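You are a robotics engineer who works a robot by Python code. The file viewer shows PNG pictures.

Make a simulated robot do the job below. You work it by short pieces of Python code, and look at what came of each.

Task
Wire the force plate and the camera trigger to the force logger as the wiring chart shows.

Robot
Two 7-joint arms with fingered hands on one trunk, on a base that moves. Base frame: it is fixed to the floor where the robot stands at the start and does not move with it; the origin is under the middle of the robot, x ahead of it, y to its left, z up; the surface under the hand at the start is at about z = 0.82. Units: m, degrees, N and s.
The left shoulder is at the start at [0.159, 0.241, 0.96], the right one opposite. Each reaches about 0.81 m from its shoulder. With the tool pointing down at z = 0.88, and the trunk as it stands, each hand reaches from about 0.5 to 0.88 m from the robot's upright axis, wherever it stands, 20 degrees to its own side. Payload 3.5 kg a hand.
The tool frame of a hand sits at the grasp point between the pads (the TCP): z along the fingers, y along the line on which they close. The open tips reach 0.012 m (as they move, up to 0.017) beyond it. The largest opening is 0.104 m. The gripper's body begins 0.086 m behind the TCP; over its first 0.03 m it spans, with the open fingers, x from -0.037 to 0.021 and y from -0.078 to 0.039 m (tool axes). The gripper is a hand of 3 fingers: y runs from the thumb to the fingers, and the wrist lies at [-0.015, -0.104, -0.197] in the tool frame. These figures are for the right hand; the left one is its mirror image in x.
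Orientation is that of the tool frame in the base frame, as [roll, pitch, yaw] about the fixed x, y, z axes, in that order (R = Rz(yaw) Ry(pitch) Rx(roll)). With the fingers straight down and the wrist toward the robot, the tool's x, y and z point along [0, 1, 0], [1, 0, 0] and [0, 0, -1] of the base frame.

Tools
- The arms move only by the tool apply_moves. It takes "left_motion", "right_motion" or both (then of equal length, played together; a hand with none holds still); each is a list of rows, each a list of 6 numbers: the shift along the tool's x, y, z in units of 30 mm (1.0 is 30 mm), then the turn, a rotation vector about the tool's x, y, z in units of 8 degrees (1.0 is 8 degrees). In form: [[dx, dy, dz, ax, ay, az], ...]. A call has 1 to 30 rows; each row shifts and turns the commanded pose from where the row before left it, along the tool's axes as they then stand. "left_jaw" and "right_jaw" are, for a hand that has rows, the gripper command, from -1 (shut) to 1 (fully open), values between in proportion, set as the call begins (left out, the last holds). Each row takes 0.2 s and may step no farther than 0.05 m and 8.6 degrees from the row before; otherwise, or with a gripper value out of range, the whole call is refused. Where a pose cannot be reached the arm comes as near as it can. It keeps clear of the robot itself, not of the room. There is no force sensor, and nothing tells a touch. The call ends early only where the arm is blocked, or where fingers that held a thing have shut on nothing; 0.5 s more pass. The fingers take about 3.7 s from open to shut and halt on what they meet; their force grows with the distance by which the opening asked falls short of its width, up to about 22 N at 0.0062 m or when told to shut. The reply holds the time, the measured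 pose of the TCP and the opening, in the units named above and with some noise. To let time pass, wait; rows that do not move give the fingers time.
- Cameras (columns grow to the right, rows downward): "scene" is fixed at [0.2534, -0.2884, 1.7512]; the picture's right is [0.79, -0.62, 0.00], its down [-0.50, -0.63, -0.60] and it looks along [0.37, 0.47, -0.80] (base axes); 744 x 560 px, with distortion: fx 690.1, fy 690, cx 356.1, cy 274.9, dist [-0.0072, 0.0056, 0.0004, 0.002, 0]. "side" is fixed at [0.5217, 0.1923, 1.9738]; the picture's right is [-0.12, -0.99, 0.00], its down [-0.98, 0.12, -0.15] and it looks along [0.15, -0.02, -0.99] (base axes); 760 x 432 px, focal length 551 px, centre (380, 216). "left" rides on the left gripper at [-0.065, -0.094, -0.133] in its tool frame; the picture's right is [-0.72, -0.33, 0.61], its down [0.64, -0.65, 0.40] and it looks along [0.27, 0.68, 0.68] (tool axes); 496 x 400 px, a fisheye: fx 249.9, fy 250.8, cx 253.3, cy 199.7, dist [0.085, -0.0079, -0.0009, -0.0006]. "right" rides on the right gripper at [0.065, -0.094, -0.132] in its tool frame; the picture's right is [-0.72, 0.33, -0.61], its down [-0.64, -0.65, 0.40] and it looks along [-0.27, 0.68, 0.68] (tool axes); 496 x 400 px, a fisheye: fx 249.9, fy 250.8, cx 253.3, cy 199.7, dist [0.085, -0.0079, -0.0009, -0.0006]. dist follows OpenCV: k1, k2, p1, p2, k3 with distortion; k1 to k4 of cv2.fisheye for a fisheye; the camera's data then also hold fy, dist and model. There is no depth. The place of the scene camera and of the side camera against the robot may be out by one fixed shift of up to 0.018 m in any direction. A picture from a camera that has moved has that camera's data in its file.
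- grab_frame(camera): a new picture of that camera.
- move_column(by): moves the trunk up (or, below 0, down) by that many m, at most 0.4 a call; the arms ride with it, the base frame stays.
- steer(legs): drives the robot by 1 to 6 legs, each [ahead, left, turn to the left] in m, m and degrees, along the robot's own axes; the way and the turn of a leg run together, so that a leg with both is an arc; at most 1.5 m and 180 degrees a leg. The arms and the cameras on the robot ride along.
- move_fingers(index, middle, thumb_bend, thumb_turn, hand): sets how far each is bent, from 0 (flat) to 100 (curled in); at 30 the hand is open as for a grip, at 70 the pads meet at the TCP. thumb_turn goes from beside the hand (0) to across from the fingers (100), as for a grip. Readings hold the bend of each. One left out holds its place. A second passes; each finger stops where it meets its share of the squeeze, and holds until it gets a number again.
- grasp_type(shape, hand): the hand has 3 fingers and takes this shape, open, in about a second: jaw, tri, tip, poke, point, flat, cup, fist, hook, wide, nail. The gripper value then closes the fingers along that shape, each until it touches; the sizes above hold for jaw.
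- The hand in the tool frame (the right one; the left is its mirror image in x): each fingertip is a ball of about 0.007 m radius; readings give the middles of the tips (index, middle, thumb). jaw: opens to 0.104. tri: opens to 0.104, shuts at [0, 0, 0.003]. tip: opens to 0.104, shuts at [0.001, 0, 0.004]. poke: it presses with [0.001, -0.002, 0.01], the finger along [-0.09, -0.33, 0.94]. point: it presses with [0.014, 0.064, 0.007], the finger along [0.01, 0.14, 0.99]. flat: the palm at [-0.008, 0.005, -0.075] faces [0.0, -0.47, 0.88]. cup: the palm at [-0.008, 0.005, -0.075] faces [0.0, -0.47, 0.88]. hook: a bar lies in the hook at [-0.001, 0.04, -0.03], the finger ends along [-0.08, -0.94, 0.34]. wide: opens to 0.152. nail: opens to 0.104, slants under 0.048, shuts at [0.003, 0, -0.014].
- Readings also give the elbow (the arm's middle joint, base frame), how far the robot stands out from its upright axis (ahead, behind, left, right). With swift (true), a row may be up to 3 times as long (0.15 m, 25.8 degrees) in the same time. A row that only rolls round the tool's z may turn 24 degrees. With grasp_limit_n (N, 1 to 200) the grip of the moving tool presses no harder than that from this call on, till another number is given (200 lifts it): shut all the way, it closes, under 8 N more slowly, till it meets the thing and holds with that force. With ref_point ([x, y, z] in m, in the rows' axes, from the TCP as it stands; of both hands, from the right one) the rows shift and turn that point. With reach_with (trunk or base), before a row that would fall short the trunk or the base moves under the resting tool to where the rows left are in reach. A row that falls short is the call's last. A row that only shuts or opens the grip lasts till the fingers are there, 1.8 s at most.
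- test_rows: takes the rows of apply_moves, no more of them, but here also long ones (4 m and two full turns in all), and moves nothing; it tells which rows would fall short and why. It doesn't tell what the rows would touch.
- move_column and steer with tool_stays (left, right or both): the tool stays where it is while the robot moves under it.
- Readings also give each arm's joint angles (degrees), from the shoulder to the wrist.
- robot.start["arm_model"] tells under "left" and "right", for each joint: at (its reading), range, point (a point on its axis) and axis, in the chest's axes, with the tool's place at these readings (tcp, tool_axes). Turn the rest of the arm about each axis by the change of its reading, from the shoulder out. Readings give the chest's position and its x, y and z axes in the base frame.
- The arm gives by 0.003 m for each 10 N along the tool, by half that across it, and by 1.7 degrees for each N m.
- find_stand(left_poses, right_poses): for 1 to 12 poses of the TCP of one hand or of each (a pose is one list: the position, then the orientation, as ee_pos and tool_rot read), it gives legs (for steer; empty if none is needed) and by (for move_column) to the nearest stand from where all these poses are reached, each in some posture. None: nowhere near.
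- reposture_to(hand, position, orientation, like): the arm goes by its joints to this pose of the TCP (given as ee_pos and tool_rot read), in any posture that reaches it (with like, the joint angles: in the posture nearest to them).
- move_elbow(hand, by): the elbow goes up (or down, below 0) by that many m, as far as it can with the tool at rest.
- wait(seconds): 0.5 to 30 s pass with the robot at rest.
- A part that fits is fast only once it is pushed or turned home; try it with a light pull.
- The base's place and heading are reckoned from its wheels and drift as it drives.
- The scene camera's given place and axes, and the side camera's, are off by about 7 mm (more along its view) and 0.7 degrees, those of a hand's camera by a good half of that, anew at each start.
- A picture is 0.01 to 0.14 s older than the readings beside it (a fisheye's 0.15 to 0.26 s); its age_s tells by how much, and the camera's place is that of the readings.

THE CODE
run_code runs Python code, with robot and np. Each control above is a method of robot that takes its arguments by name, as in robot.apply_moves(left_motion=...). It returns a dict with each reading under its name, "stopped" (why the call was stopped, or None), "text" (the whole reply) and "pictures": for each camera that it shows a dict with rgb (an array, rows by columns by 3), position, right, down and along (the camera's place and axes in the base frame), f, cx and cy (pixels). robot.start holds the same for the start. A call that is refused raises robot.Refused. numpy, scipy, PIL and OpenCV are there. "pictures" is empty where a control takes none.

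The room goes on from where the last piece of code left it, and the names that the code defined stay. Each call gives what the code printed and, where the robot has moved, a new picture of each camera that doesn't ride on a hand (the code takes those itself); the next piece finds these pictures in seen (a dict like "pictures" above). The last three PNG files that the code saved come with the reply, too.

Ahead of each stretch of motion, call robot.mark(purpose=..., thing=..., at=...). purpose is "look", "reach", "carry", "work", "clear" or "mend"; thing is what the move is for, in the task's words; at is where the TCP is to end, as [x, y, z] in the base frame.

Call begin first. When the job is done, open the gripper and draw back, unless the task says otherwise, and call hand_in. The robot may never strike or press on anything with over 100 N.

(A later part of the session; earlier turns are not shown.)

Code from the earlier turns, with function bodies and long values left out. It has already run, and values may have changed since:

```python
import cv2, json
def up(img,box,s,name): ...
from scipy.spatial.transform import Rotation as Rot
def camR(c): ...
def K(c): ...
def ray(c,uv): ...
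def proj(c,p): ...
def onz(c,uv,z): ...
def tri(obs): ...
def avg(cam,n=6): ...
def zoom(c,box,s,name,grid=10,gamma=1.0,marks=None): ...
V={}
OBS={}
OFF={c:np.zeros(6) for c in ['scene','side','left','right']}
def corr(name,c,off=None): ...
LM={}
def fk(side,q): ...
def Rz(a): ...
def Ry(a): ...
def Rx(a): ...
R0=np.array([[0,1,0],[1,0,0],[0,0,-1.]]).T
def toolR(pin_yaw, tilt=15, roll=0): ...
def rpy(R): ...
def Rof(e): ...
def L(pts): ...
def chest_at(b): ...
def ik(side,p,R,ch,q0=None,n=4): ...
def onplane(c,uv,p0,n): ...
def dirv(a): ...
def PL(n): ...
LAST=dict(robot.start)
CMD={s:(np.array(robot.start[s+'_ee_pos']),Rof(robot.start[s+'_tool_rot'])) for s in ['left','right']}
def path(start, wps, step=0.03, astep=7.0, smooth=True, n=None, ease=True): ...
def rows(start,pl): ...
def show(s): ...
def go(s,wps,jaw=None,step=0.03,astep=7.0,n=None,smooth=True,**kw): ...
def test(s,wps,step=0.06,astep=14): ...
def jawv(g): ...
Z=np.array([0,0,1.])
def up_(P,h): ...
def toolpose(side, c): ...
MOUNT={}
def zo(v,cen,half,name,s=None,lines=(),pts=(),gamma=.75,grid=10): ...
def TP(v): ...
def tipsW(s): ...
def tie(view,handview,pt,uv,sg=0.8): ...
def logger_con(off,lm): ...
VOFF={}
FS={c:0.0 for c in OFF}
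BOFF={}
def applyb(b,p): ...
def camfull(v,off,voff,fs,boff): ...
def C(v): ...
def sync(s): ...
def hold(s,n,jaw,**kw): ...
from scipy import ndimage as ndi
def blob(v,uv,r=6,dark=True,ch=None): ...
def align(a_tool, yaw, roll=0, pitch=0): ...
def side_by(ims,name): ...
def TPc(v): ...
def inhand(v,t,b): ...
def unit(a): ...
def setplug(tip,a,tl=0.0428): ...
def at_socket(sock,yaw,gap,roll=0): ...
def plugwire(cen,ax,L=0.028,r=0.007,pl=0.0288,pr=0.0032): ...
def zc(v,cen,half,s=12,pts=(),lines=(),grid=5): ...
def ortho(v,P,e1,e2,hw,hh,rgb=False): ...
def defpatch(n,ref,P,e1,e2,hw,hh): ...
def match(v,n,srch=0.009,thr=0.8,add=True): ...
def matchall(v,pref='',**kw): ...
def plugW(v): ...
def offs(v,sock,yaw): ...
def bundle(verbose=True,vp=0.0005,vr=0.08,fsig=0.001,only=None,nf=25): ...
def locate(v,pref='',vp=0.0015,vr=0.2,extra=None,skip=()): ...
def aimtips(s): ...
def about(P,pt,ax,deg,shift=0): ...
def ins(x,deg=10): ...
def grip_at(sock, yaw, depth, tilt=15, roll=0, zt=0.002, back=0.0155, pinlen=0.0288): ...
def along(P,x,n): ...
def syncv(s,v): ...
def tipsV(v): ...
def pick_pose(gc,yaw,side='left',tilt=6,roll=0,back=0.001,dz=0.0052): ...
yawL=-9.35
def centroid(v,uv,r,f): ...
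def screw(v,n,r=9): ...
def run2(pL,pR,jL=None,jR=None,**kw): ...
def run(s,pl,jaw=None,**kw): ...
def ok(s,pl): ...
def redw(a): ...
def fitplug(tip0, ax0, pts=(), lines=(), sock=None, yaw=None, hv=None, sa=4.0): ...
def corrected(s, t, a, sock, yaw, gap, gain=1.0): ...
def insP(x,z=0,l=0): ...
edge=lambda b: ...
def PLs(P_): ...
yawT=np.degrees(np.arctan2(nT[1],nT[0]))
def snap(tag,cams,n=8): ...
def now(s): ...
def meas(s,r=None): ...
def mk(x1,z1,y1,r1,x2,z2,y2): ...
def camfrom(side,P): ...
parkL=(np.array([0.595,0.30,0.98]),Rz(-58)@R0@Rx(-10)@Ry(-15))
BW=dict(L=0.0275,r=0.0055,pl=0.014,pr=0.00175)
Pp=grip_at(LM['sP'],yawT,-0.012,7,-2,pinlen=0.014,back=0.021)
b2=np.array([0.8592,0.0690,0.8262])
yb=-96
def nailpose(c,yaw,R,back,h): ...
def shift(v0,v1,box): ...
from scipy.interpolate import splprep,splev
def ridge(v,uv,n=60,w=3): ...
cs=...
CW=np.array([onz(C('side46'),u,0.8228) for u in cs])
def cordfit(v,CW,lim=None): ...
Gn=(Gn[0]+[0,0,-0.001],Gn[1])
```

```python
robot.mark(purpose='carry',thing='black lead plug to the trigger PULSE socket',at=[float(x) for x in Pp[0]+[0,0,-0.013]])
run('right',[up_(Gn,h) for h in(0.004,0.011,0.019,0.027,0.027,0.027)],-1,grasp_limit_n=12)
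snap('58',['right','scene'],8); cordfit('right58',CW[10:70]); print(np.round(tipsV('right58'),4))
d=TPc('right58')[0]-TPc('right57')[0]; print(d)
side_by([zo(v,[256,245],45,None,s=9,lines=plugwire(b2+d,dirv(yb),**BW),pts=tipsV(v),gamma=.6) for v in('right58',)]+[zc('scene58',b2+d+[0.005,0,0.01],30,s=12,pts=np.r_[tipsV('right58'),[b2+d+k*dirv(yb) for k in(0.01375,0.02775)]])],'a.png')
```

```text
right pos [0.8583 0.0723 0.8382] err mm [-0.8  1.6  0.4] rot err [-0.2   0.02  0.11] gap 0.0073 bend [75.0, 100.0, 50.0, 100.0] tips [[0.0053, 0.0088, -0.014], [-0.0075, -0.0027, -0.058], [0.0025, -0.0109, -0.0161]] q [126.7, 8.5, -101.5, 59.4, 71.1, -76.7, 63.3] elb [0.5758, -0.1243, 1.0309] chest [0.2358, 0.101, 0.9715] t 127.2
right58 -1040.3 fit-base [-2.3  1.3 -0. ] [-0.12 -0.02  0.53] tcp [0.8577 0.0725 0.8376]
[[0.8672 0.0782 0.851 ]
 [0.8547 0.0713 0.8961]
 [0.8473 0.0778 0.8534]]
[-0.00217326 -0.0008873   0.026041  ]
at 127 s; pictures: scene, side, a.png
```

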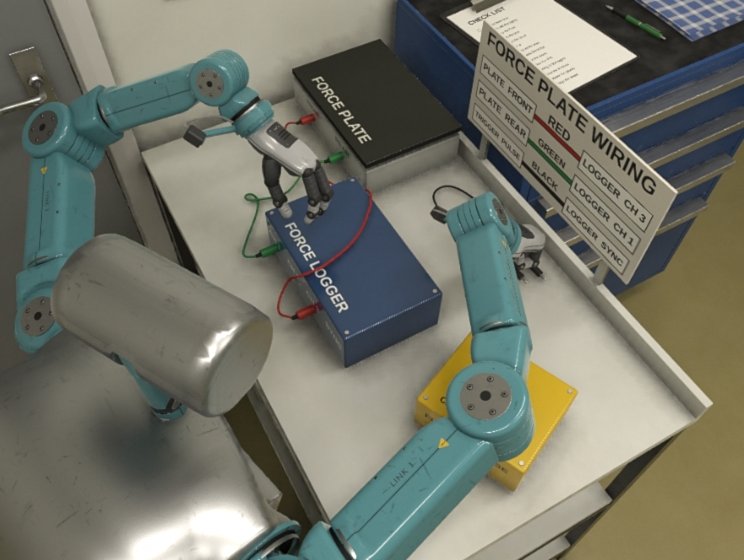

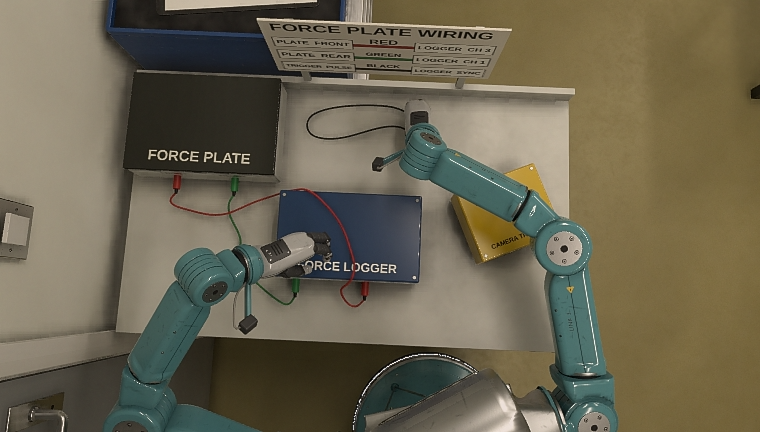

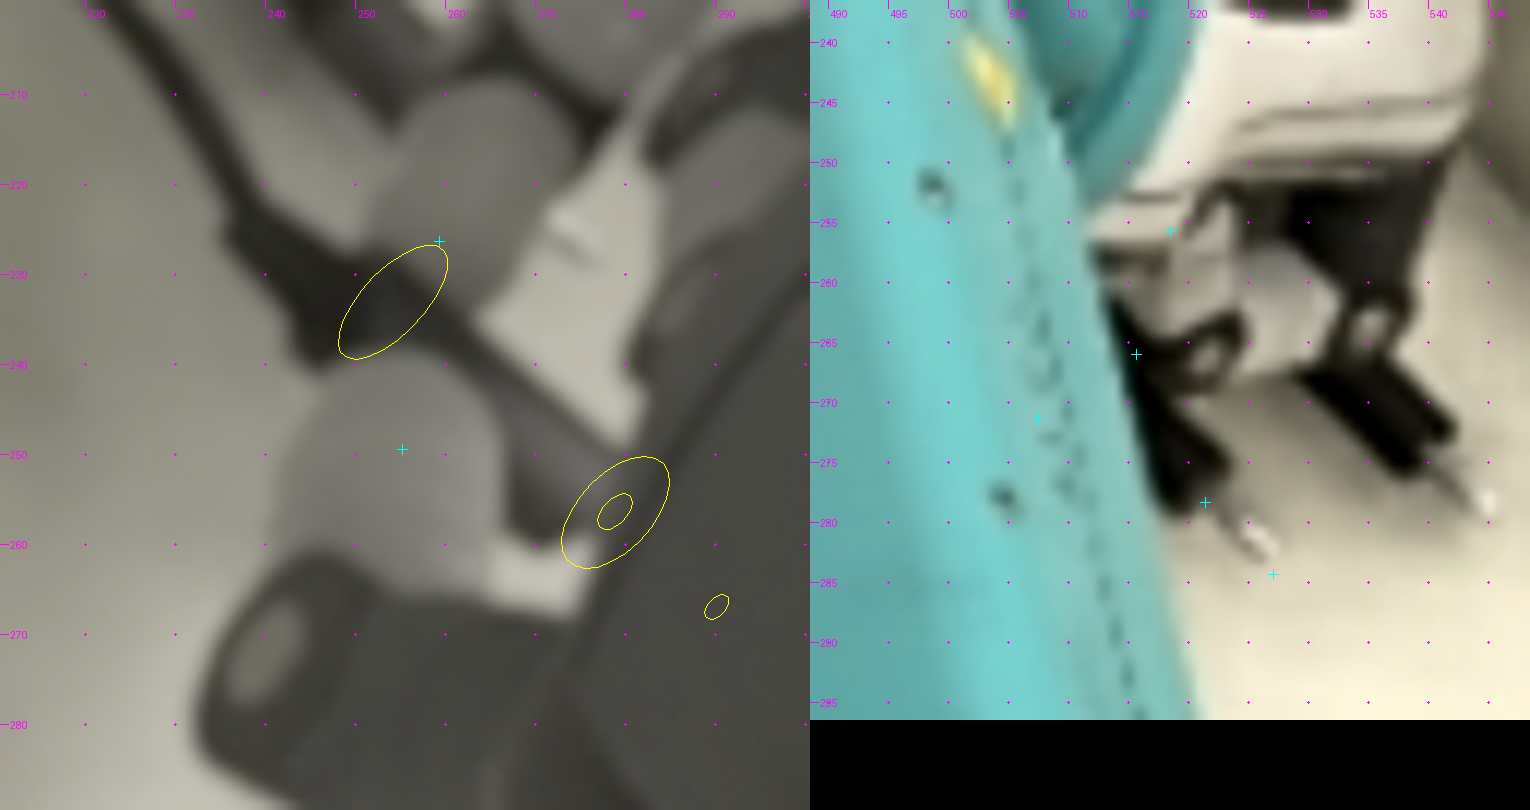

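```python
a0=np.array([-np.cos(np.radians(7)),0,np.sin(np.radians(7))]); setplug(np.array([0.004,-0.001,-0.0135])+0.0352*a0,a0,tl=0.0268)
E=at_socket(LM['sP'],yawT,0.018)
def hp(x,y,z,yaw,tilt=6):
    R=toolR(yaw,tilt,0); return (np.array([x,y,z])-R@np.array([0.004,-0.001,-0.0135]),R)
wps=[hp(0.83,0.072,0.94,-86),hp(0.66,0.06,0.94,-45),hp(0.515,0.055,0.935,-12),hp(0.495,0.02,0.865,2),along(E,-25,dirv(yawT)),E]
pl=path(CMD['right'],wps,step=0.026)+[E,E]; print(len(pl))
print([tuple(np.round(p[0],3).tolist()) for p in pl])
if len(pl)<=30 and ok('right',pl):
    robot.mark(purpose='carry',thing='black lead plug to the trigger PULSE socket',at=[float(x) for x in E[0]])
    run('right',pl)
    snap('59',['scene','side','right','left'],12)
    side_by([zoom(C(v),[0,0,496,400],1.7,None,grid=50,marks=proj(C(v),[LM['sP']])) for v in('left59','right59')],'a.png')
```

```text
28
[(0.855, 0.07, 0.85), (0.848, 0.069, 0.874), (0.837, 0.068, 0.897), (0.818, 0.066, 0.914), (0.795, 0.065, 0.922), (0.77, 0.063, 0.926), (0.744, 0.062, 0.927), (0.719, 0.06, 0.927), (0.694, 0.059, 0.927), (0.668, 0.058, 0.926), (0.643, 0.057, 0.926), (0.618, 0.056, 0.925), (0.592, 0.056, 0.924), (0.567, 0.055, 0.922), (0.543, 0.052, 0.917), (0.521, 0.046, 0.904), (0.51, 0.037, 0.885), (0.506, 0.019, 0.867), (0.506, -0.003, 0.856), (0.507, -0.028, 0.85), (0.51, -0.053, 0.846), (0.513, -0.078, 0.844), (0.516, -0.103, 0.842), (0.521, -0.128, 0.84), (0.534, -0.148, 0.838), (0.546, -0.147, 0.838), (0.546, -0.147, 0.838), (0.546, -0.147, 0.838)]
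right 28 every row is in reach
right pos [ 0.5443 -0.1457  0.8395] err mm [-1.7  0.9  1.3] rot err [ 0.02 -0.1   0.07] gap 0.0066 bend [75.0, 100.0, 50.0, 100.0] tips [[0.0031, 0.0094, -0.0141], [-0.0077, -0.0014, -0.0596], [0.0044, -0.0127, -0.0148]] q [110.9, 86.1, -72.5, 126.5, 127.0, -76.7, -59.2] elb [0.3531, -0.4305, 0.9686] chest [0.2356, 0.101, 0.9715] t 132.9
at 133 s; pictures: scene, side, a.png
```

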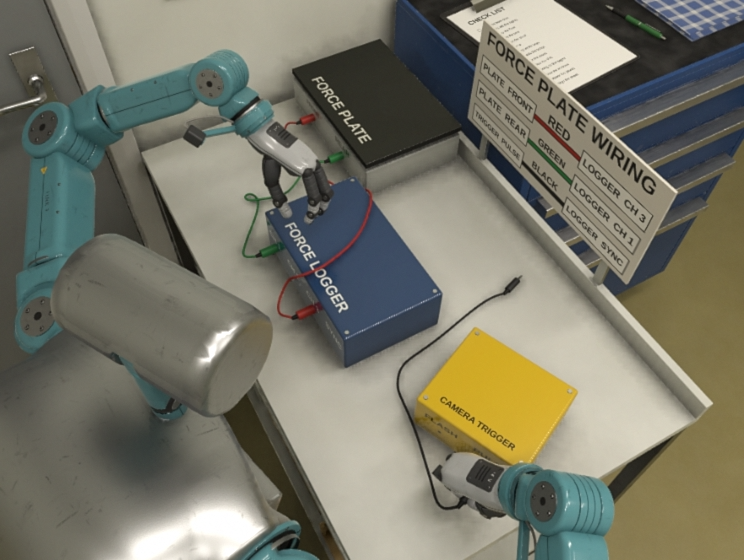

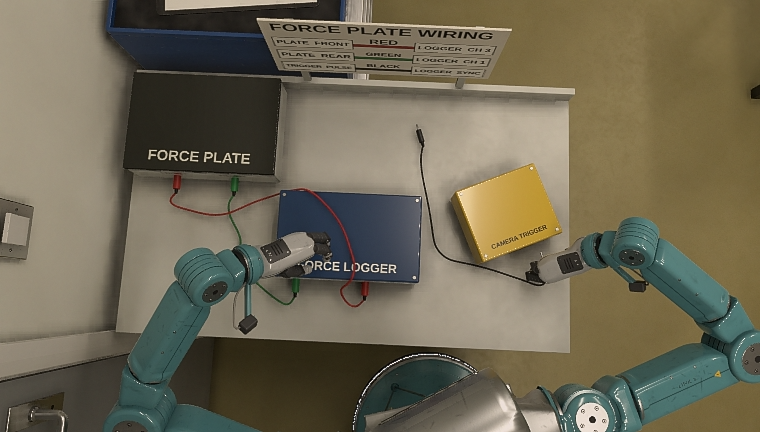

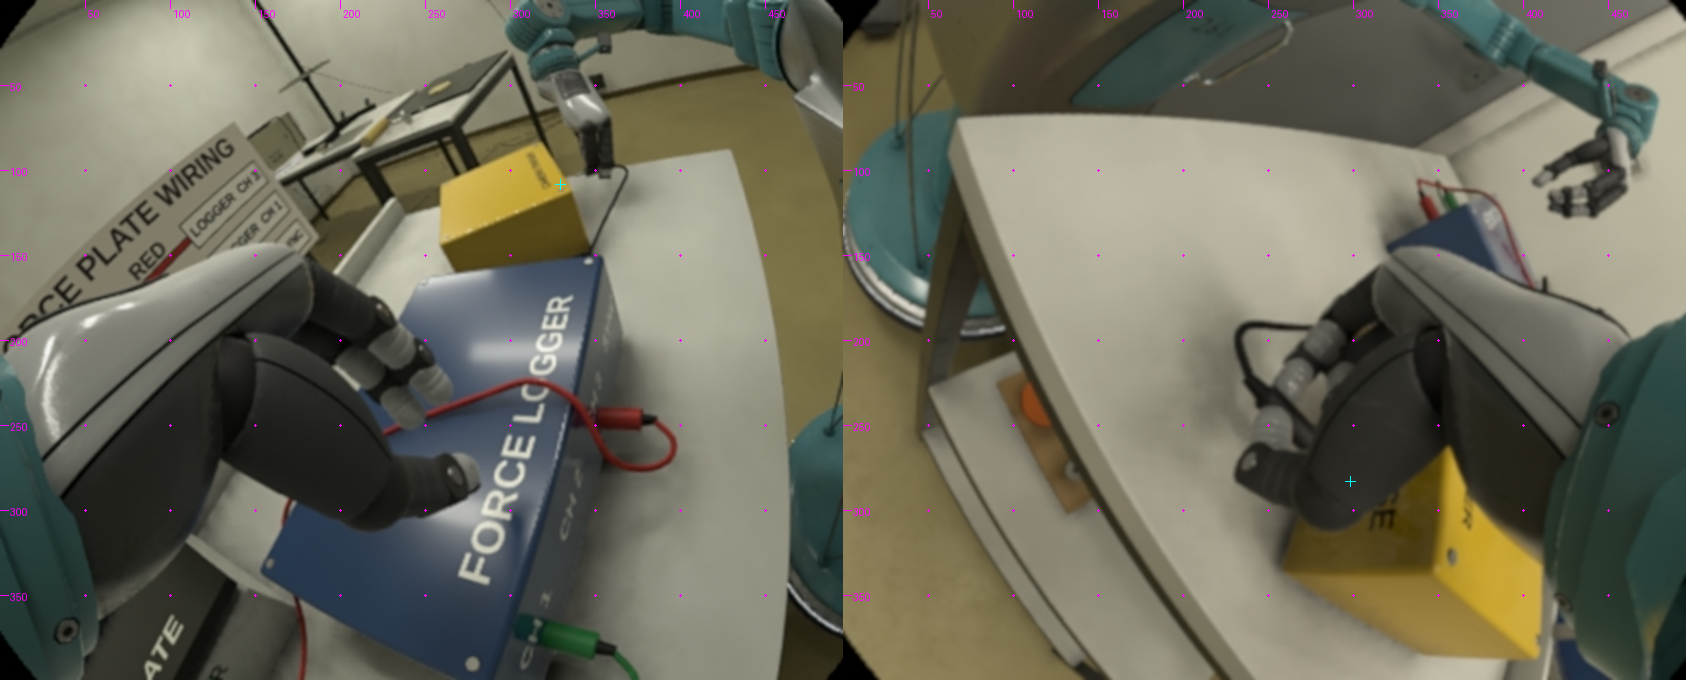

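```python
print('trigger shift',match('side59','xT0',add=False),match('side59','xT1',add=False))
ex={k:blob('right59',LM[k],r=7,dark=False,ch=2) for k in('Tnr','Tfr')}; print(ex,proj(C('right59'),[LM['Tnr'],LM['Tfr']]))
locate('right59','none',extra=ex)
locate('left59','xL,yL',extra={k:blob('left59',LM[k],r=4,dark=False,ch=0) for k in('Lnr','Lnl')})
offs('right59',LM['sP'],yawT); c,a=plugW('right59'); W=plugwire(c,a,**BW); pts=[LM['sP'],c+0.0268*a,c+0.01375*a,c-0.01375*a]
side_by([zc('side59',c+0.015*a,20,s=18,pts=pts),zc('left59',c+0.015*a,20,s=18,pts=pts)],'a.png')
side_by([zo('right59',c,40,None,s=10,lines=W,pts=tipsV('right59'),grid=5),zc('scene59',c,26,s=14,pts=pts)],'b.png')
```

```text
trigger shift (1.0, [0.0, -0.0]) (1.0, [0.0, -0.0])
{'Tnr': (np.float64(358.67), np.float64(327.71)), 'Tfr': (np.float64(470.66), np.float64(510.59))} [[357.73231201 327.63150087]
 [407.87017777 376.12935124]]
right59 ['Tnr', 'Tfr'] cost 974.5 fit-reported [ 1.8  2.9 -1.8] [ 0.4  -0.4   0.03]
left59 ['Lnr', 'Lnl', 'xL0', 'xL1', 'xL3', 'yL2', 'yL1'] cost 2.1 fit-reported [ 1.9  0.7 -1.4] [-0.   -0.05  0.04]
tip - socket: along -16.7 left 3.5 up -1.0 mm; yaw err 0.5 pitch -0.3
at 133 s; pictures: a.png, b.png
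```

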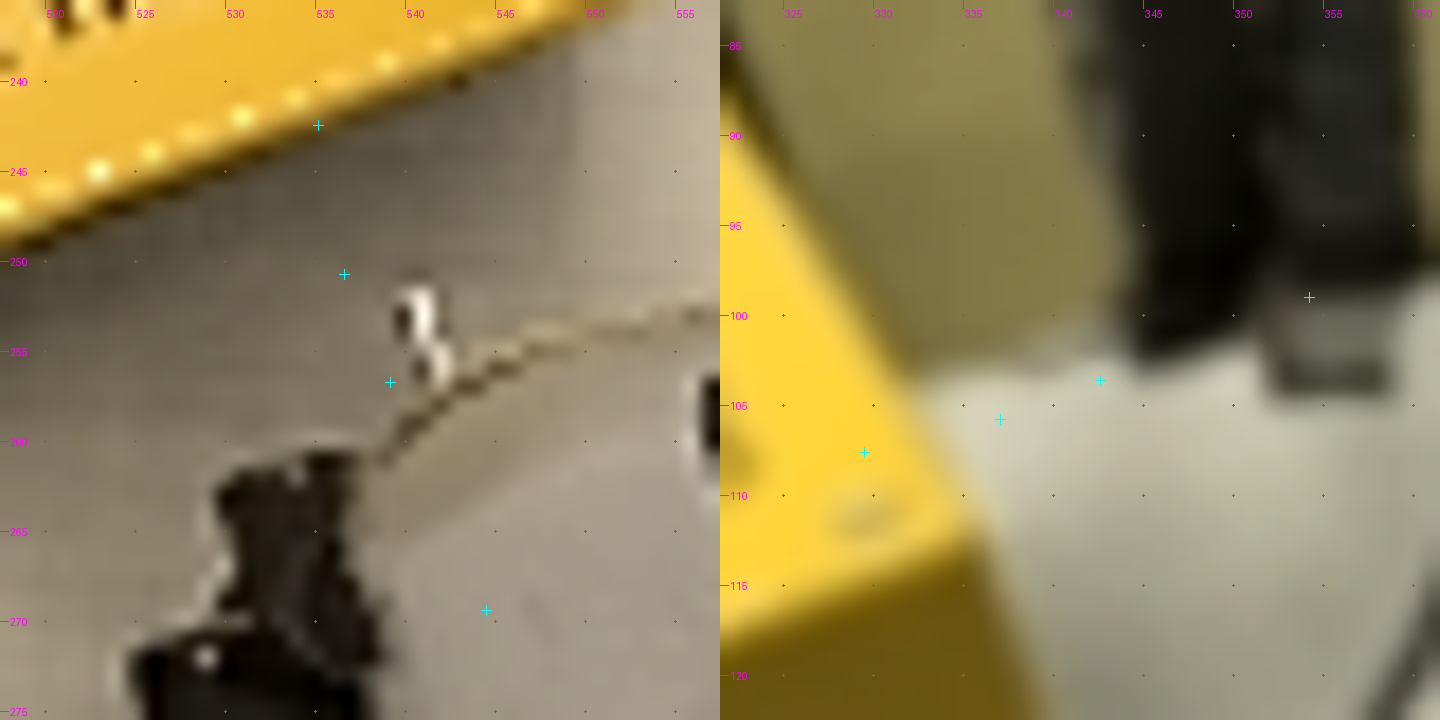

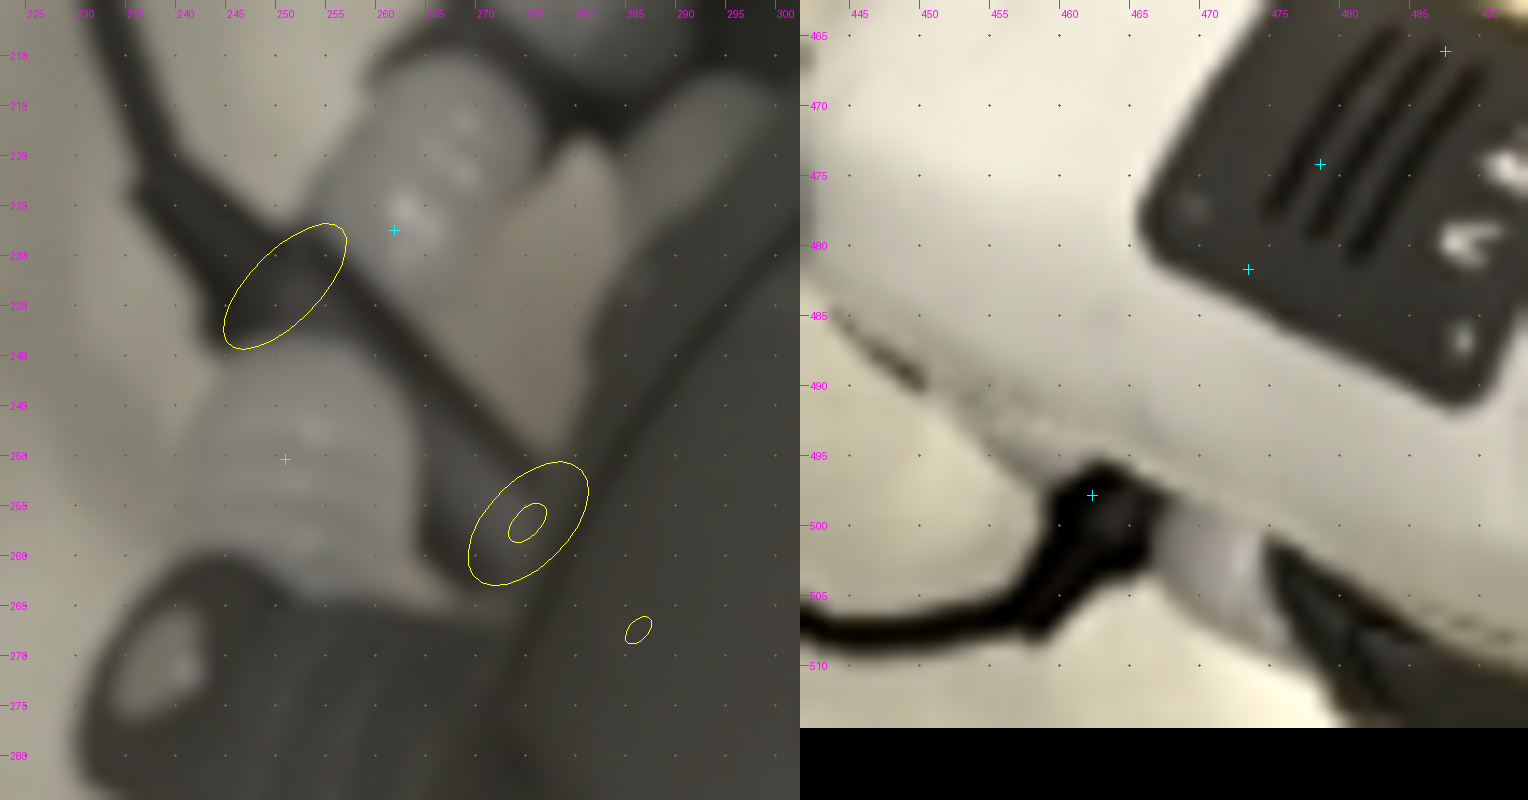

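```python
VOFF.pop('right59',None); locate('right59','none',extra={'Tnr':ex['Tnr']})
PL=0.013
c,a=plugW('right59')
t,a=fitplug(c+0.0268*a,a,pts=[('side59',0,(540.2,251.4),0.4),('right59',PL+0.0275,(249.5,233.0),0.7),('right59',PL,(272.3,257.5),0.7),('scene59',PL+0.0275,(462.5,500.8),0.6)],lines=[('side59',(541.5,256),0.3),('right59',(238,222),0.5),('scene59',(457.5,507.3),0.4),('left59',(341,101.7),0.4)],sock=LM['sP'],yaw=yawT,hv='right59',sa=8)
# observer search
ch=(np.array(LAST['chest position']),np.array(LAST['chest axes']).T)
hand_pts=np.array([[0,0,0.004,.022],[0,0.04,-0.03,.025],[0,0.035,-0.07,.035],[0,-0.03,-0.04,.025],[0.005,-0.02,-0.10,.045],[0.01,-0.06,-0.145,.045],[0.015,-0.104,-0.197,.065],[-0.065,-0.094,-0.133,.028]])
def boxd(p,c,yaw,h,top):
    q=Rz(-yaw)@(p-np.r_[c,0]); d=np.r_[np.abs(q[:2])-h,q[2]-top]; return np.linalg.norm(np.maximum(d,0))+min(d.max(),0)
cT=np.mean([LM[k] for k in('Tnl','Tnr','Tfl','Tfr')],0)[:2]; cL=np.mean([LM[k] for k in('Lnl','Lnr','Lfl','Lfr')],0)[:2]
pR,RR=along(E,35,dirv(yawT)); rp=(hand_pts[:,:3]*[-1,1,1])@RR.T+pR
def clear(P):
    w=hand_pts[:,:3]@P[1].T+P[0]; r=hand_pts[:,3]
    d=[min(boxd(p,cT,yawT,np.array([.074,.084]),.90),boxd(p,cL,yawL,np.array([.084,.139]),.92),p[2]-0.87)-k for p,k in zip(w,r)]
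    e=(np.linalg.norm(w[:,None]-rp[None],axis=2)-r[:,None]-r[None]).min()
    return min(d),e
res=[]
for cf,cl,cu in [(-.04,.19,.13),(-.04,.19,.16),(-.045,.22,.15),(-.035,.17,.14)]:
  cam=LM['sP']+cf*dirv(yawT)+cl*dirv(yawT+90)+cu*Z
  for yaw in range(-60,11,10):
    for rx in range(0,41,10):
      for ry in range(-20,41,10):
        R=Rz(yaw)@R0@Rx(-rx)@Ry(ry); P=(cam-R@MOUNT['left'][1],R); d,e=clear(P)
        if d<0.018 or e<0.025: continue
        u=proj(camfrom('left',P),LM['sP'])
        if not(290<u[0]<460 and 40<u[1]<360): continue
        res.append((np.degrees(Rot.from_matrix(parkL[1].T@R).magnitude())+300*np.linalg.norm([cf,cl,cu*1.5]),(cf,cl,cu,yaw,rx,ry),P,round(d,3),round(e,3),np.round(u)))
res.sort(key=lambda x:x[0])
for x in res[:10]: print(round(x[0]),x[1],np.round(x[2][0],3),x[3:],ik('left',x[2][0],x[2][1],ch,q0=LAST['left_joint angles'],n=1))
```

```text
right59 ['Tnr'] cost 0.1 fit-reported [-0.5  1.1 -0.5] [ 0.   -0.02  0.01]
res [-0.3  1.2 -0.9 -0.   1.7  1.3 -0.3  0.8  0.1 -0.5  0.1 -1.3] sd [0.4 0.5 0.7 0.8 1.2]
FIT tip - socket: along -21.1 left -1.5 up 1.5; yaw err -3.1 pitch 1.3
in hand [-0.0293 -0.0045 -0.0104] [-0.993 -0.055  0.101]
115 (-0.035, 0.17, 0.14, -60, 40, 0) [ 0.653 -0.083  0.95 ] (np.float64(0.025), np.float64(0.04), array([418., 264.])) (np.float64(0.0), array([123,   7, -87, 100,  40, -32,  64]), array([0.53, 0.38, 1.02]))
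118 (-0.035, 0.17, 0.14, -50, 40, 0) [ 0.669 -0.058  0.95 ] (np.float64(0.025), np.float64(0.065), array([450., 243.])) (np.float64(0.0), array([120,   8, -84, 105,  33, -45,  69]), array([0.53, 0.39, 1.01]))
120 (-0.035, 0.17, 0.14, -60, 40, 10) [ 0.668 -0.064  0.96 ] (np.float64(0.035), np.float64(0.066), array([454., 232.])) (np.float64(0.0), array([125,   8, -87, 103,  34, -41,  65]), array([0.52, 0.38, 1.03]))
121 (-0.04, 0.19, 0.13, -60, 40, 10) [ 0.659 -0.046  0.95 ] (np.float64(0.025), np.float64(0.063), array([437., 213.])) (np.float64(0.0), array([123,  11, -87, 109,  32, -42,  66]), array([0.52, 0.4 , 1.02]))
121 (-0.035, 0.17, 0.14, -60, 30, 20) [ 0.677 -0.041  0.949] (np.float64(0.024), np.float64(0.079), array([450., 161.])) (np.float64(0.0), array([127,   6, -85, 103,  43, -54,  52]), array([0.52, 0.37, 1.04]))
123 (-0.04, 0.19, 0.16, -60, 40, -10) [ 0.626 -0.082  0.963] (np.float64(0.038), np.float64(0.025), array([380., 295.])) (np.float64(0.0), array([123,  10, -86, 102,  52, -25,  58]), array([0.52, 0.39, 1.02]))
123 (-0.04, 0.19, 0.16, -50, 40, -20) [ 0.628 -0.078  0.959] (np.float64(0.034), np.float64(0.028), array([374., 305.])) (np.float64(0.0), array([115,  10, -80, 103,  47, -30,  64]), array([0.53, 0.4 , 0.98]))
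124 (-0.04, 0.19, 0.16, -60, 30, 10) [ 0.655 -0.04   0.955] (np.float64(0.029), np.float64(0.065), array([421., 199.])) (np.float64(0.0), array([132,  10, -89, 104,  53, -43,  55]), array([0.51, 0.39, 1.06]))
125 (-0.04, 0.19, 0.16, -50, 40, -10) [ 0.645 -0.06   0.963] (np.float64(0.038), np.float64(0.05), array([413., 278.])) (np.float64(0.0), array([120,  12, -83, 106,  40, -37,  69]), array([0.52, 0.4 , 1.01]))
126 (-0.045, 0.22, 0.15, -60, 40, -10) [ 0.614 -0.054  0.953] (np.float64(0.028), np.float64(0.026), array([368., 271.])) (np.float64(0.0), array([118,  15, -82, 109,  51, -28,  55]), array([0.52, 0.42, 0.99]))
at 133 s; pictures: none, as the robot has not moved
```

```python
obsP=[x for x in res if x[1]==(-0.04,0.19,0.13,-60,40,10)][0][2]
mid=((parkL[0]+obsP[0])/2+[0,0,0.025],parkL[1]@Rot.from_rotvec(Rot.from_matrix(parkL[1].T@obsP[1]).as_rotvec()/2).as_matrix())
pL=path(CMD['left'],[mid,obsP],step=0.03); print([np.round(clear(p),3).tolist() for p in pL])
E2=corrected('right',t,a,LM['sP'],yawT,0.007)
pR_=path(CMD['right'],[E2],n=len(pL))
if ok('left',pL) and ok('right',pR_):
    robot.mark(purpose='look',thing='black plug pin at the trigger PULSE socket',at=[float(x) for x in obsP[0]])
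    run2(pL+[obsP]*2,pR_)
    snap('60',['scene','side','right','left'],12)
    side_by([zoom(C(v),[0,0,496,400],1.7,None,grid=50,marks=proj(C(v),[LM['sP']])) for v in('left60','right60')],'a.png')
    zc('left60',LM['sP']-0.015*dirv(yawT),36,s=14,pts=[LM['sP']]).save('b.png')
```

```text
[[0.033, 0.328], [0.035, 0.303], [0.037, 0.279], [0.039, 0.255], [0.039, 0.231], [0.039, 0.206], [0.036, 0.18], [0.035, 0.154], [0.045, 0.13], [0.044, 0.107], [0.035, 0.086], [0.028, 0.069], [0.025, 0.063]]
left 13 every row is in reach
right 13 every row is in reach
left pos [ 0.6595 -0.0473  0.95  ] err mm [ 0.8 -1.1  0.1] rot err [-0.08 -0.    0.23] gap 0.0233 bend [61.0, 61.0, 61.0, 100.0] tips [[-0.0059, 0.0185, 0.004], [0.0107, 0.0191, 0.0042], [0.0001, -0.0203, 0.0037]] q [124.7, 10.9, -88.1, 108.6, 31.2, -42.4, 68.2] elb [0.5233, 0.4, 1.0265] chest [0.2358, 0.1011, 0.9711] t 136.0
right pos [ 0.5588 -0.1424  0.8374] err mm [-0.5  0.9  0.1] rot err [0.   0.23 0.1 ] gap 0.0066 bend [75.0, 100.0, 50.0, 100.0] tips [[0.0031, 0.0094, -0.0141], [-0.0077, -0.0014, -0.0596], [0.0034, -0.0123, -0.0147]] q [110.4, 81.4, -72.6, 121.7, 127.3, -79.6, -61.3] elb [0.3776, -0.4197, 0.9696] chest [0.2358, 0.1011, 0.9711] t 136.0
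at 136 s; pictures: scene, side, a.png, b.png
```

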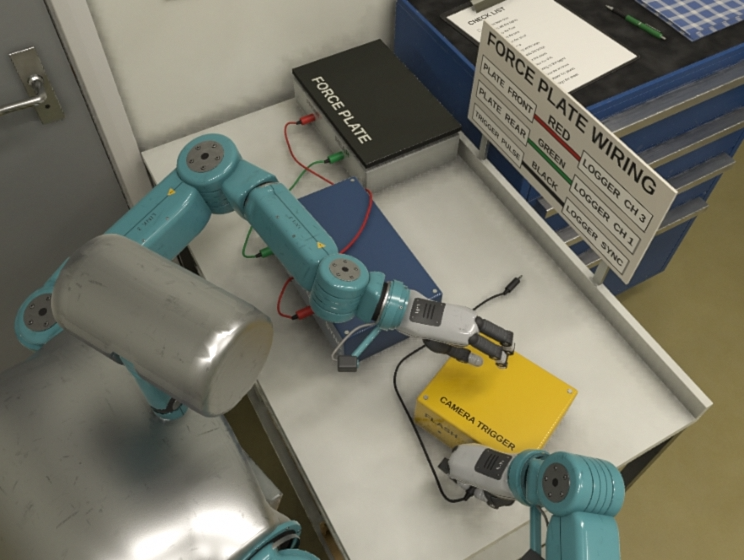

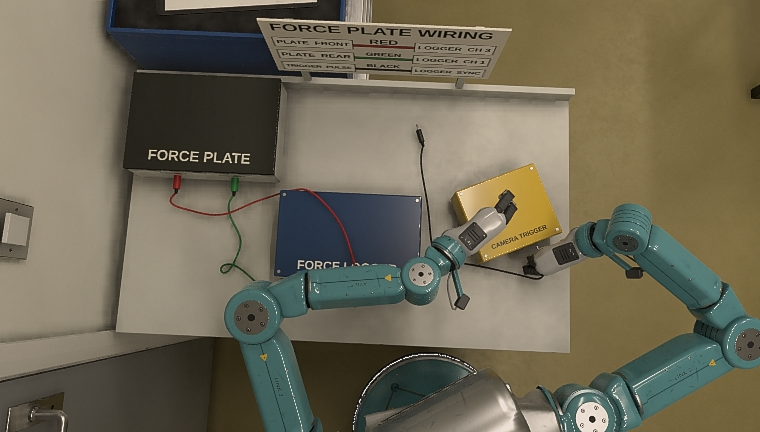

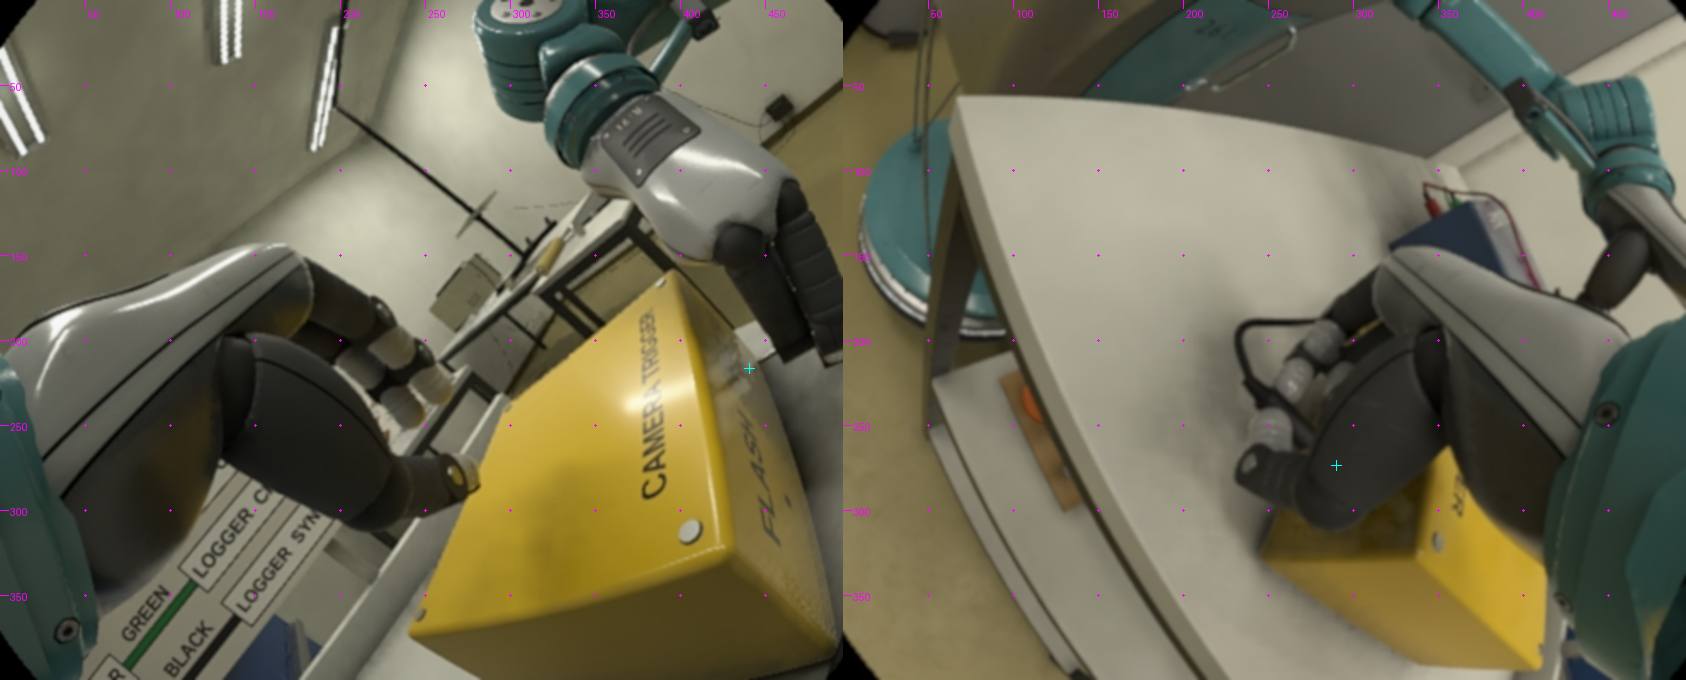

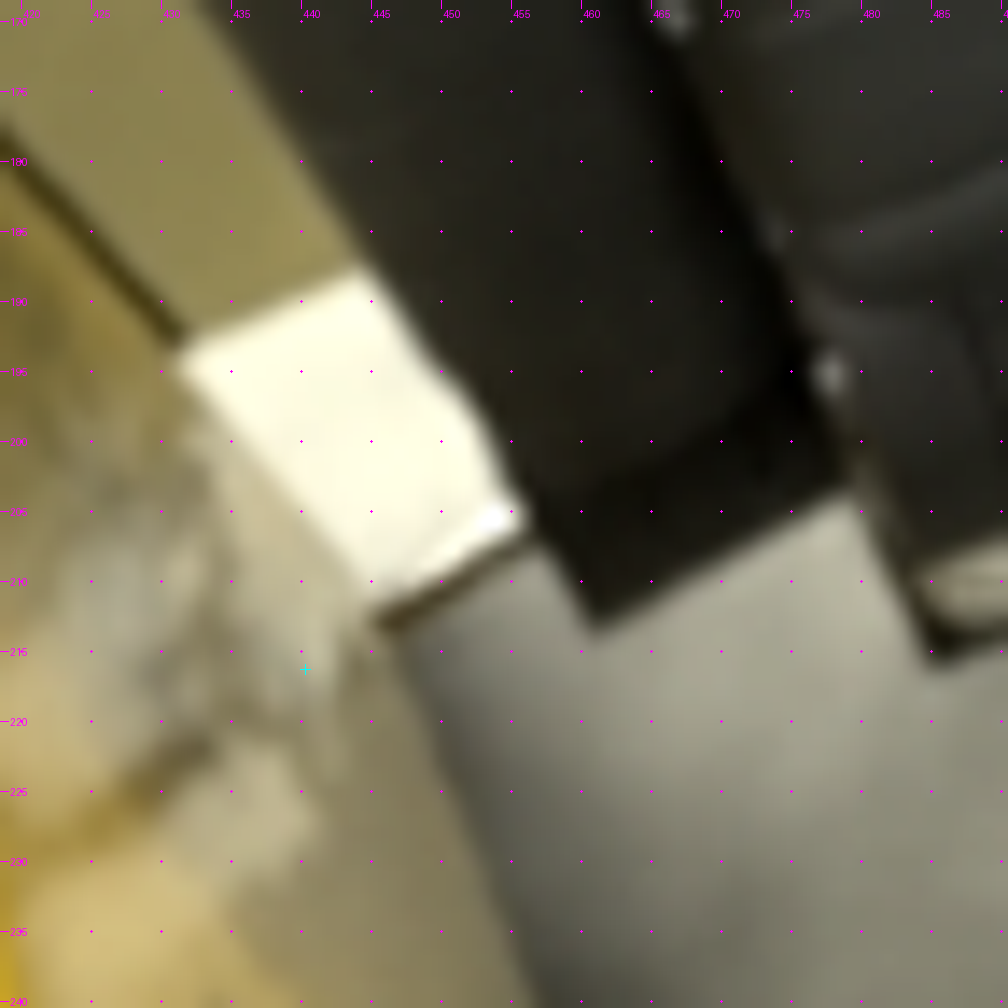

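```python
sFl=LM['sP']+0.075*dirv(yawT+90)
exL={k:blob('left60',LM[k],r=r_,dark=False,ch=2) for k,r_ in(('Tnl',11),('Tnr',5),('Tfl',7))}; print(exL,proj(C('left60'),[LM[k] for k in exL]))
locate('left60','xT,yTF',extra=exL)
locate('right60','none',extra={'Tnr':blob('right60',LM['Tnr'],r=7,dark=False,ch=2)})
for v,r_ in (('left60',6),('right35',5),('scene46',4),('right0',4)):
    u=blob(v,sFl,r=r_); print(v,u,np.round(proj(C(v),sFl),2),np.round((onplane(C(v),u,LM['sP'],dirv(yawT))-sFl)*1e3,1))
for v,r_ in (('right35',5),('scene46',4),('right47',4)):
    u=blob(v,LM['sP'],r=r_); print(v,u,np.round(proj(C(v),LM['sP']),2),np.round((onplane(C(v),u,LM['sP'],dirv(yawT))-LM['sP'])*1e3,1))
pts=[LM['sP']-k*dirv(yawT) for k in(0,0.007,0.020,0.0475)]
side_by([zo('left60',LM['sP']-0.012*dirv(yawT),22,None,s=18,pts=pts,gamma=1.3,grid=5),zc('side60',LM['sP']-0.012*dirv(yawT),16,s=22,pts=pts)],'a.png')
side_by([zc('left60',sFl,14,s=14,pts=[sFl]),zc('right35',sFl,14,s=14,pts=[sFl]),zc('right35',LM['sP'],14,s=14,pts=[LM['sP']]),zc('scene46',LM['sP'],14,s=14,pts=[LM['sP']])],'b.png')
side_by([zo('right60',[260,243],36,None,s=11,pts=pts,grid=5),zc('scene60',pts[3],20,s=16,pts=pts)],'c.png')
```

```text
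{'Tnl': (np.float64(405.14), np.float64(311.63)), 'Tnr': (np.float64(387.54), np.float64(165.65)), 'Tfl': (np.float64(237.3), np.float64(380.83))} [[404.33880187 313.37339453]
 [388.43320222 166.06708691]
 [245.4495052  362.342013  ]]
left60 ['Tnl', 'Tnr', 'Tfl', 'xT1', 'yTF'] cost 131.3 fit-reported [ 1.8 -0.8 -2.1] [ 0.59  0.36 -0.34]
right60 ['Tnr'] cost 0.1 fit-reported [-0.5  1.6  0.3] [ 0.02  0.01 -0.01]
left60 (np.float64(462.8), np.float64(293.73)) [463.81 288.35] [-1.7  6.9  4.7]
right35 (np.float64(99.9), np.float64(150.18)) [103.06 152.95] [-1.3  5.3  0.4]
scene46 (np.float64(438.79), np.float64(431.46)) [441.73 433.86] [-1.2  4.9  1. ]
right0 (np.float64(145.3), np.float64(230.29)) [147.79 230.21] [-0.8  3.1 -5. ]
right35 (np.float64(147.13), np.float64(187.23)) [147.08 187.21] [ 0.  -0.1  0. ]
scene46 (np.float64(485.72), np.float64(466.29)) [487.51 466.18] [-0.5  2.1 -4. ]
right47 (np.float64(143.23), np.float64(352.38)) [168.47 326.43] [  38.6 -160.3 -411.2]
at 136 s; pictures: a.png, b.png, c.png
```

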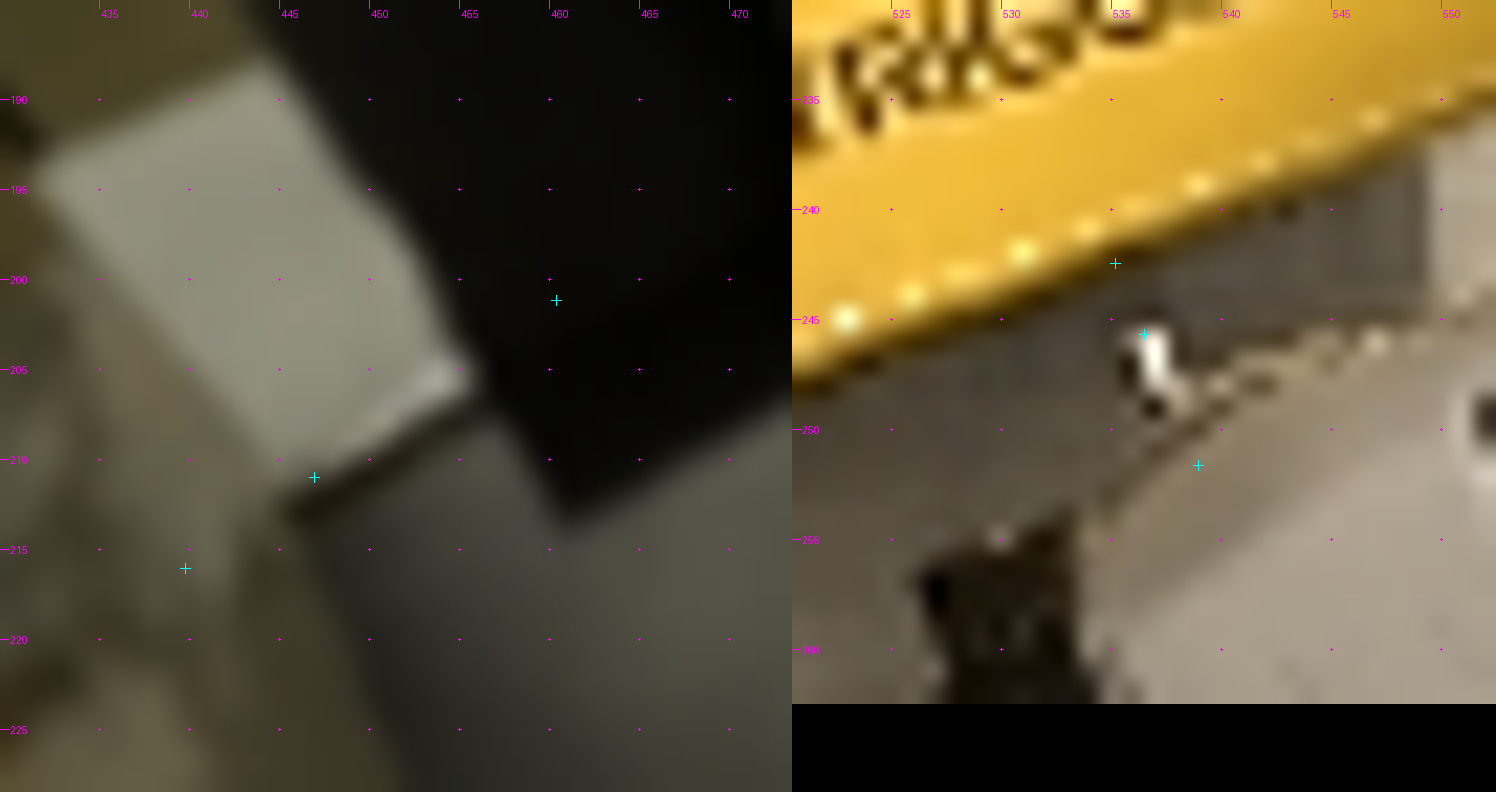

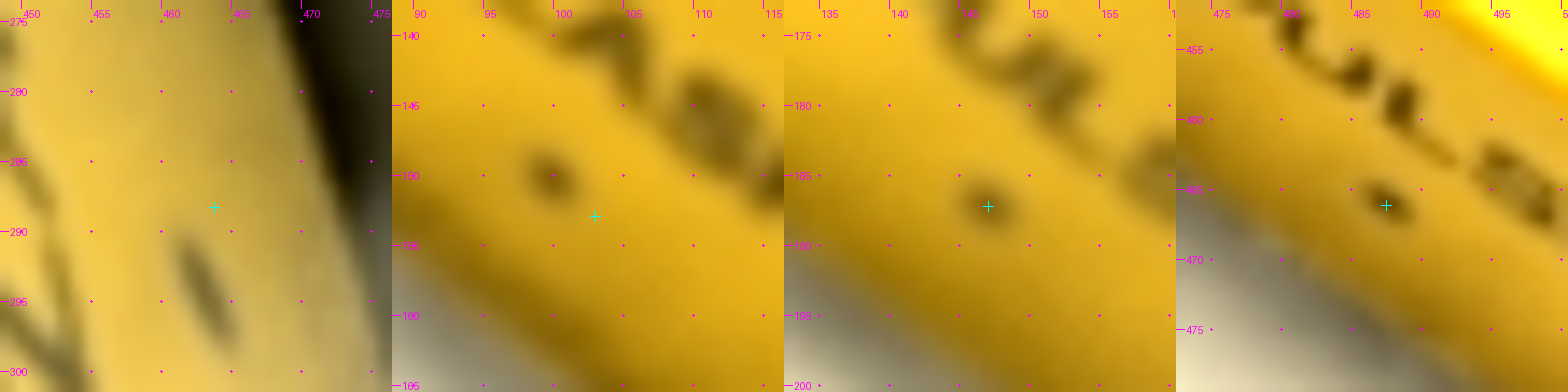

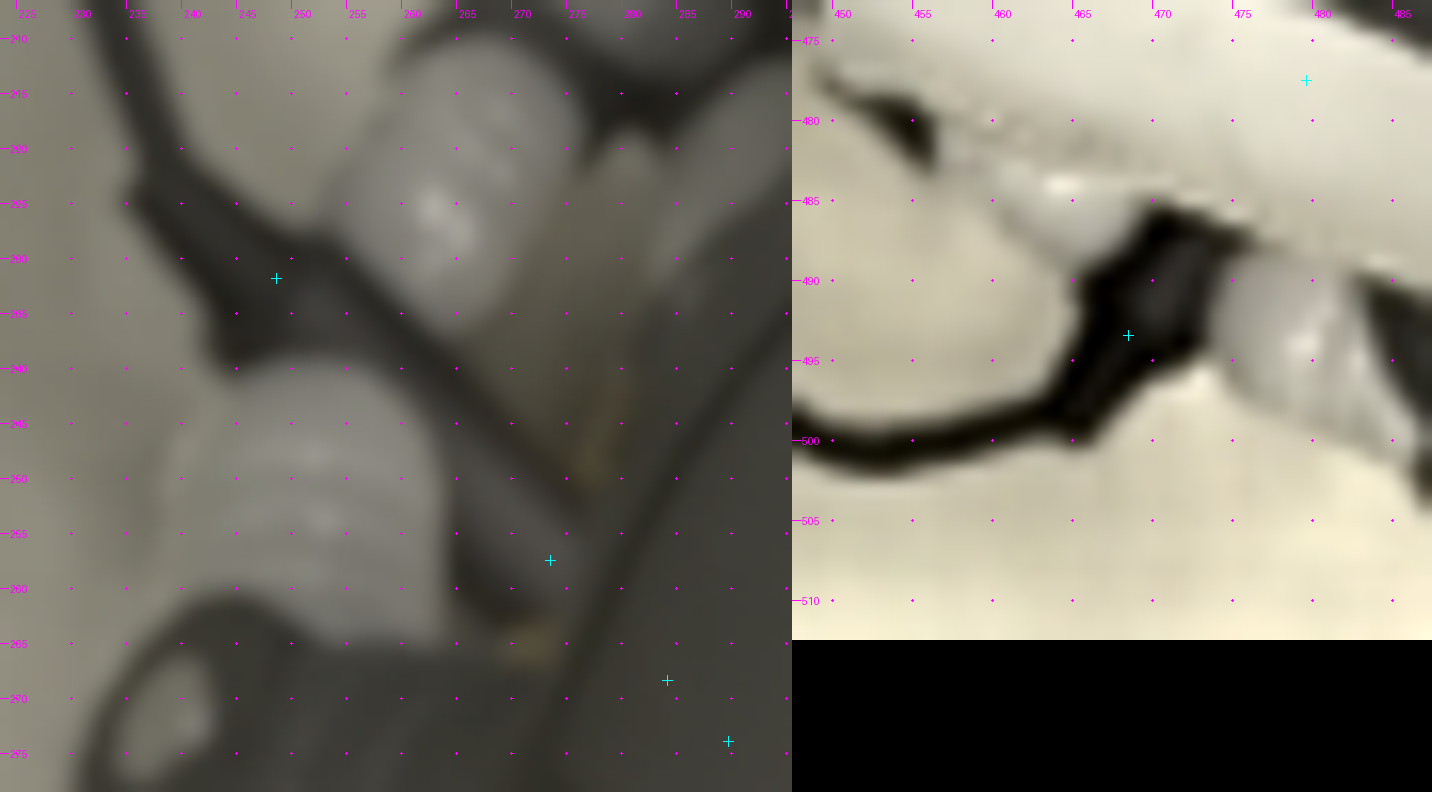

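```python
side_by([zc('left60',LM[k],14,s=14,pts=[LM[k]]) for k in('Tnl','Tnr','Tfl','Tfr')],'a.png')
side_by([zc('right60',LM['Tnr'],14,s=14,pts=[LM['Tnr']]),zc('right60',LM['Tfr'],12,s=14,pts=[LM['Tfr']]),zc('right35',LM['Tnl'],14,s=14,pts=[LM['Tnl']]),zc('right35',LM['Tnr'],14,s=14,pts=[LM['Tnr']])],'b.png')
print(OBS['left60'],OBS['right60'],OBS['right35'],OBS['scene24'])
```

```text
{'Tnl': (np.float64(405.14), np.float64(311.63)), 'Tnr': (np.float64(387.54), np.float64(165.65)), 'Tfl': (np.float64(237.3), np.float64(380.83)), 'xT1': (np.float64(382.08747238602894), np.float64(196.47517876122666)), 'yTF': (np.float64(446.6305868762521), np.float64(271.4014639491337))} {'Tnr': (np.float64(350.44), np.float64(318.82))} {'Tnl': (np.float64(96.42), np.float64(105.74)), 'Tnr': (np.float64(188.61), np.float64(182.24)), 'Lnr': (np.float64(20.46), np.float64(24.15)), 'sP': (np.float64(147.1), np.float64(187.21)), 'xT0': (np.float64(125.95861165337638), np.float64(123.56638408992762)), 'xT1': (np.float64(167.02647195761972), np.float64(157.9555365741386)), 'yTP': (np.float64(153.26339244212238), np.float64(181.5315967632791)), 'yTF': (np.float64(107.79491594540636), np.float64(145.57358225584358))} {'Tnl': (np.float64(425.45), np.float64(396.51)), 'xT0': (np.float64(454.8454096989535), np.float64(408.5999774499735)), 'yTP': (np.float64(490.1132468469589), np.float64(461.0222864699042)), 'yTF': (np.float64(443.47538161739027), np.float64(428.4499571194712)), 'sP': (487.7, 466.05)}
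at 136 s; pictures: a.png, b.png
```

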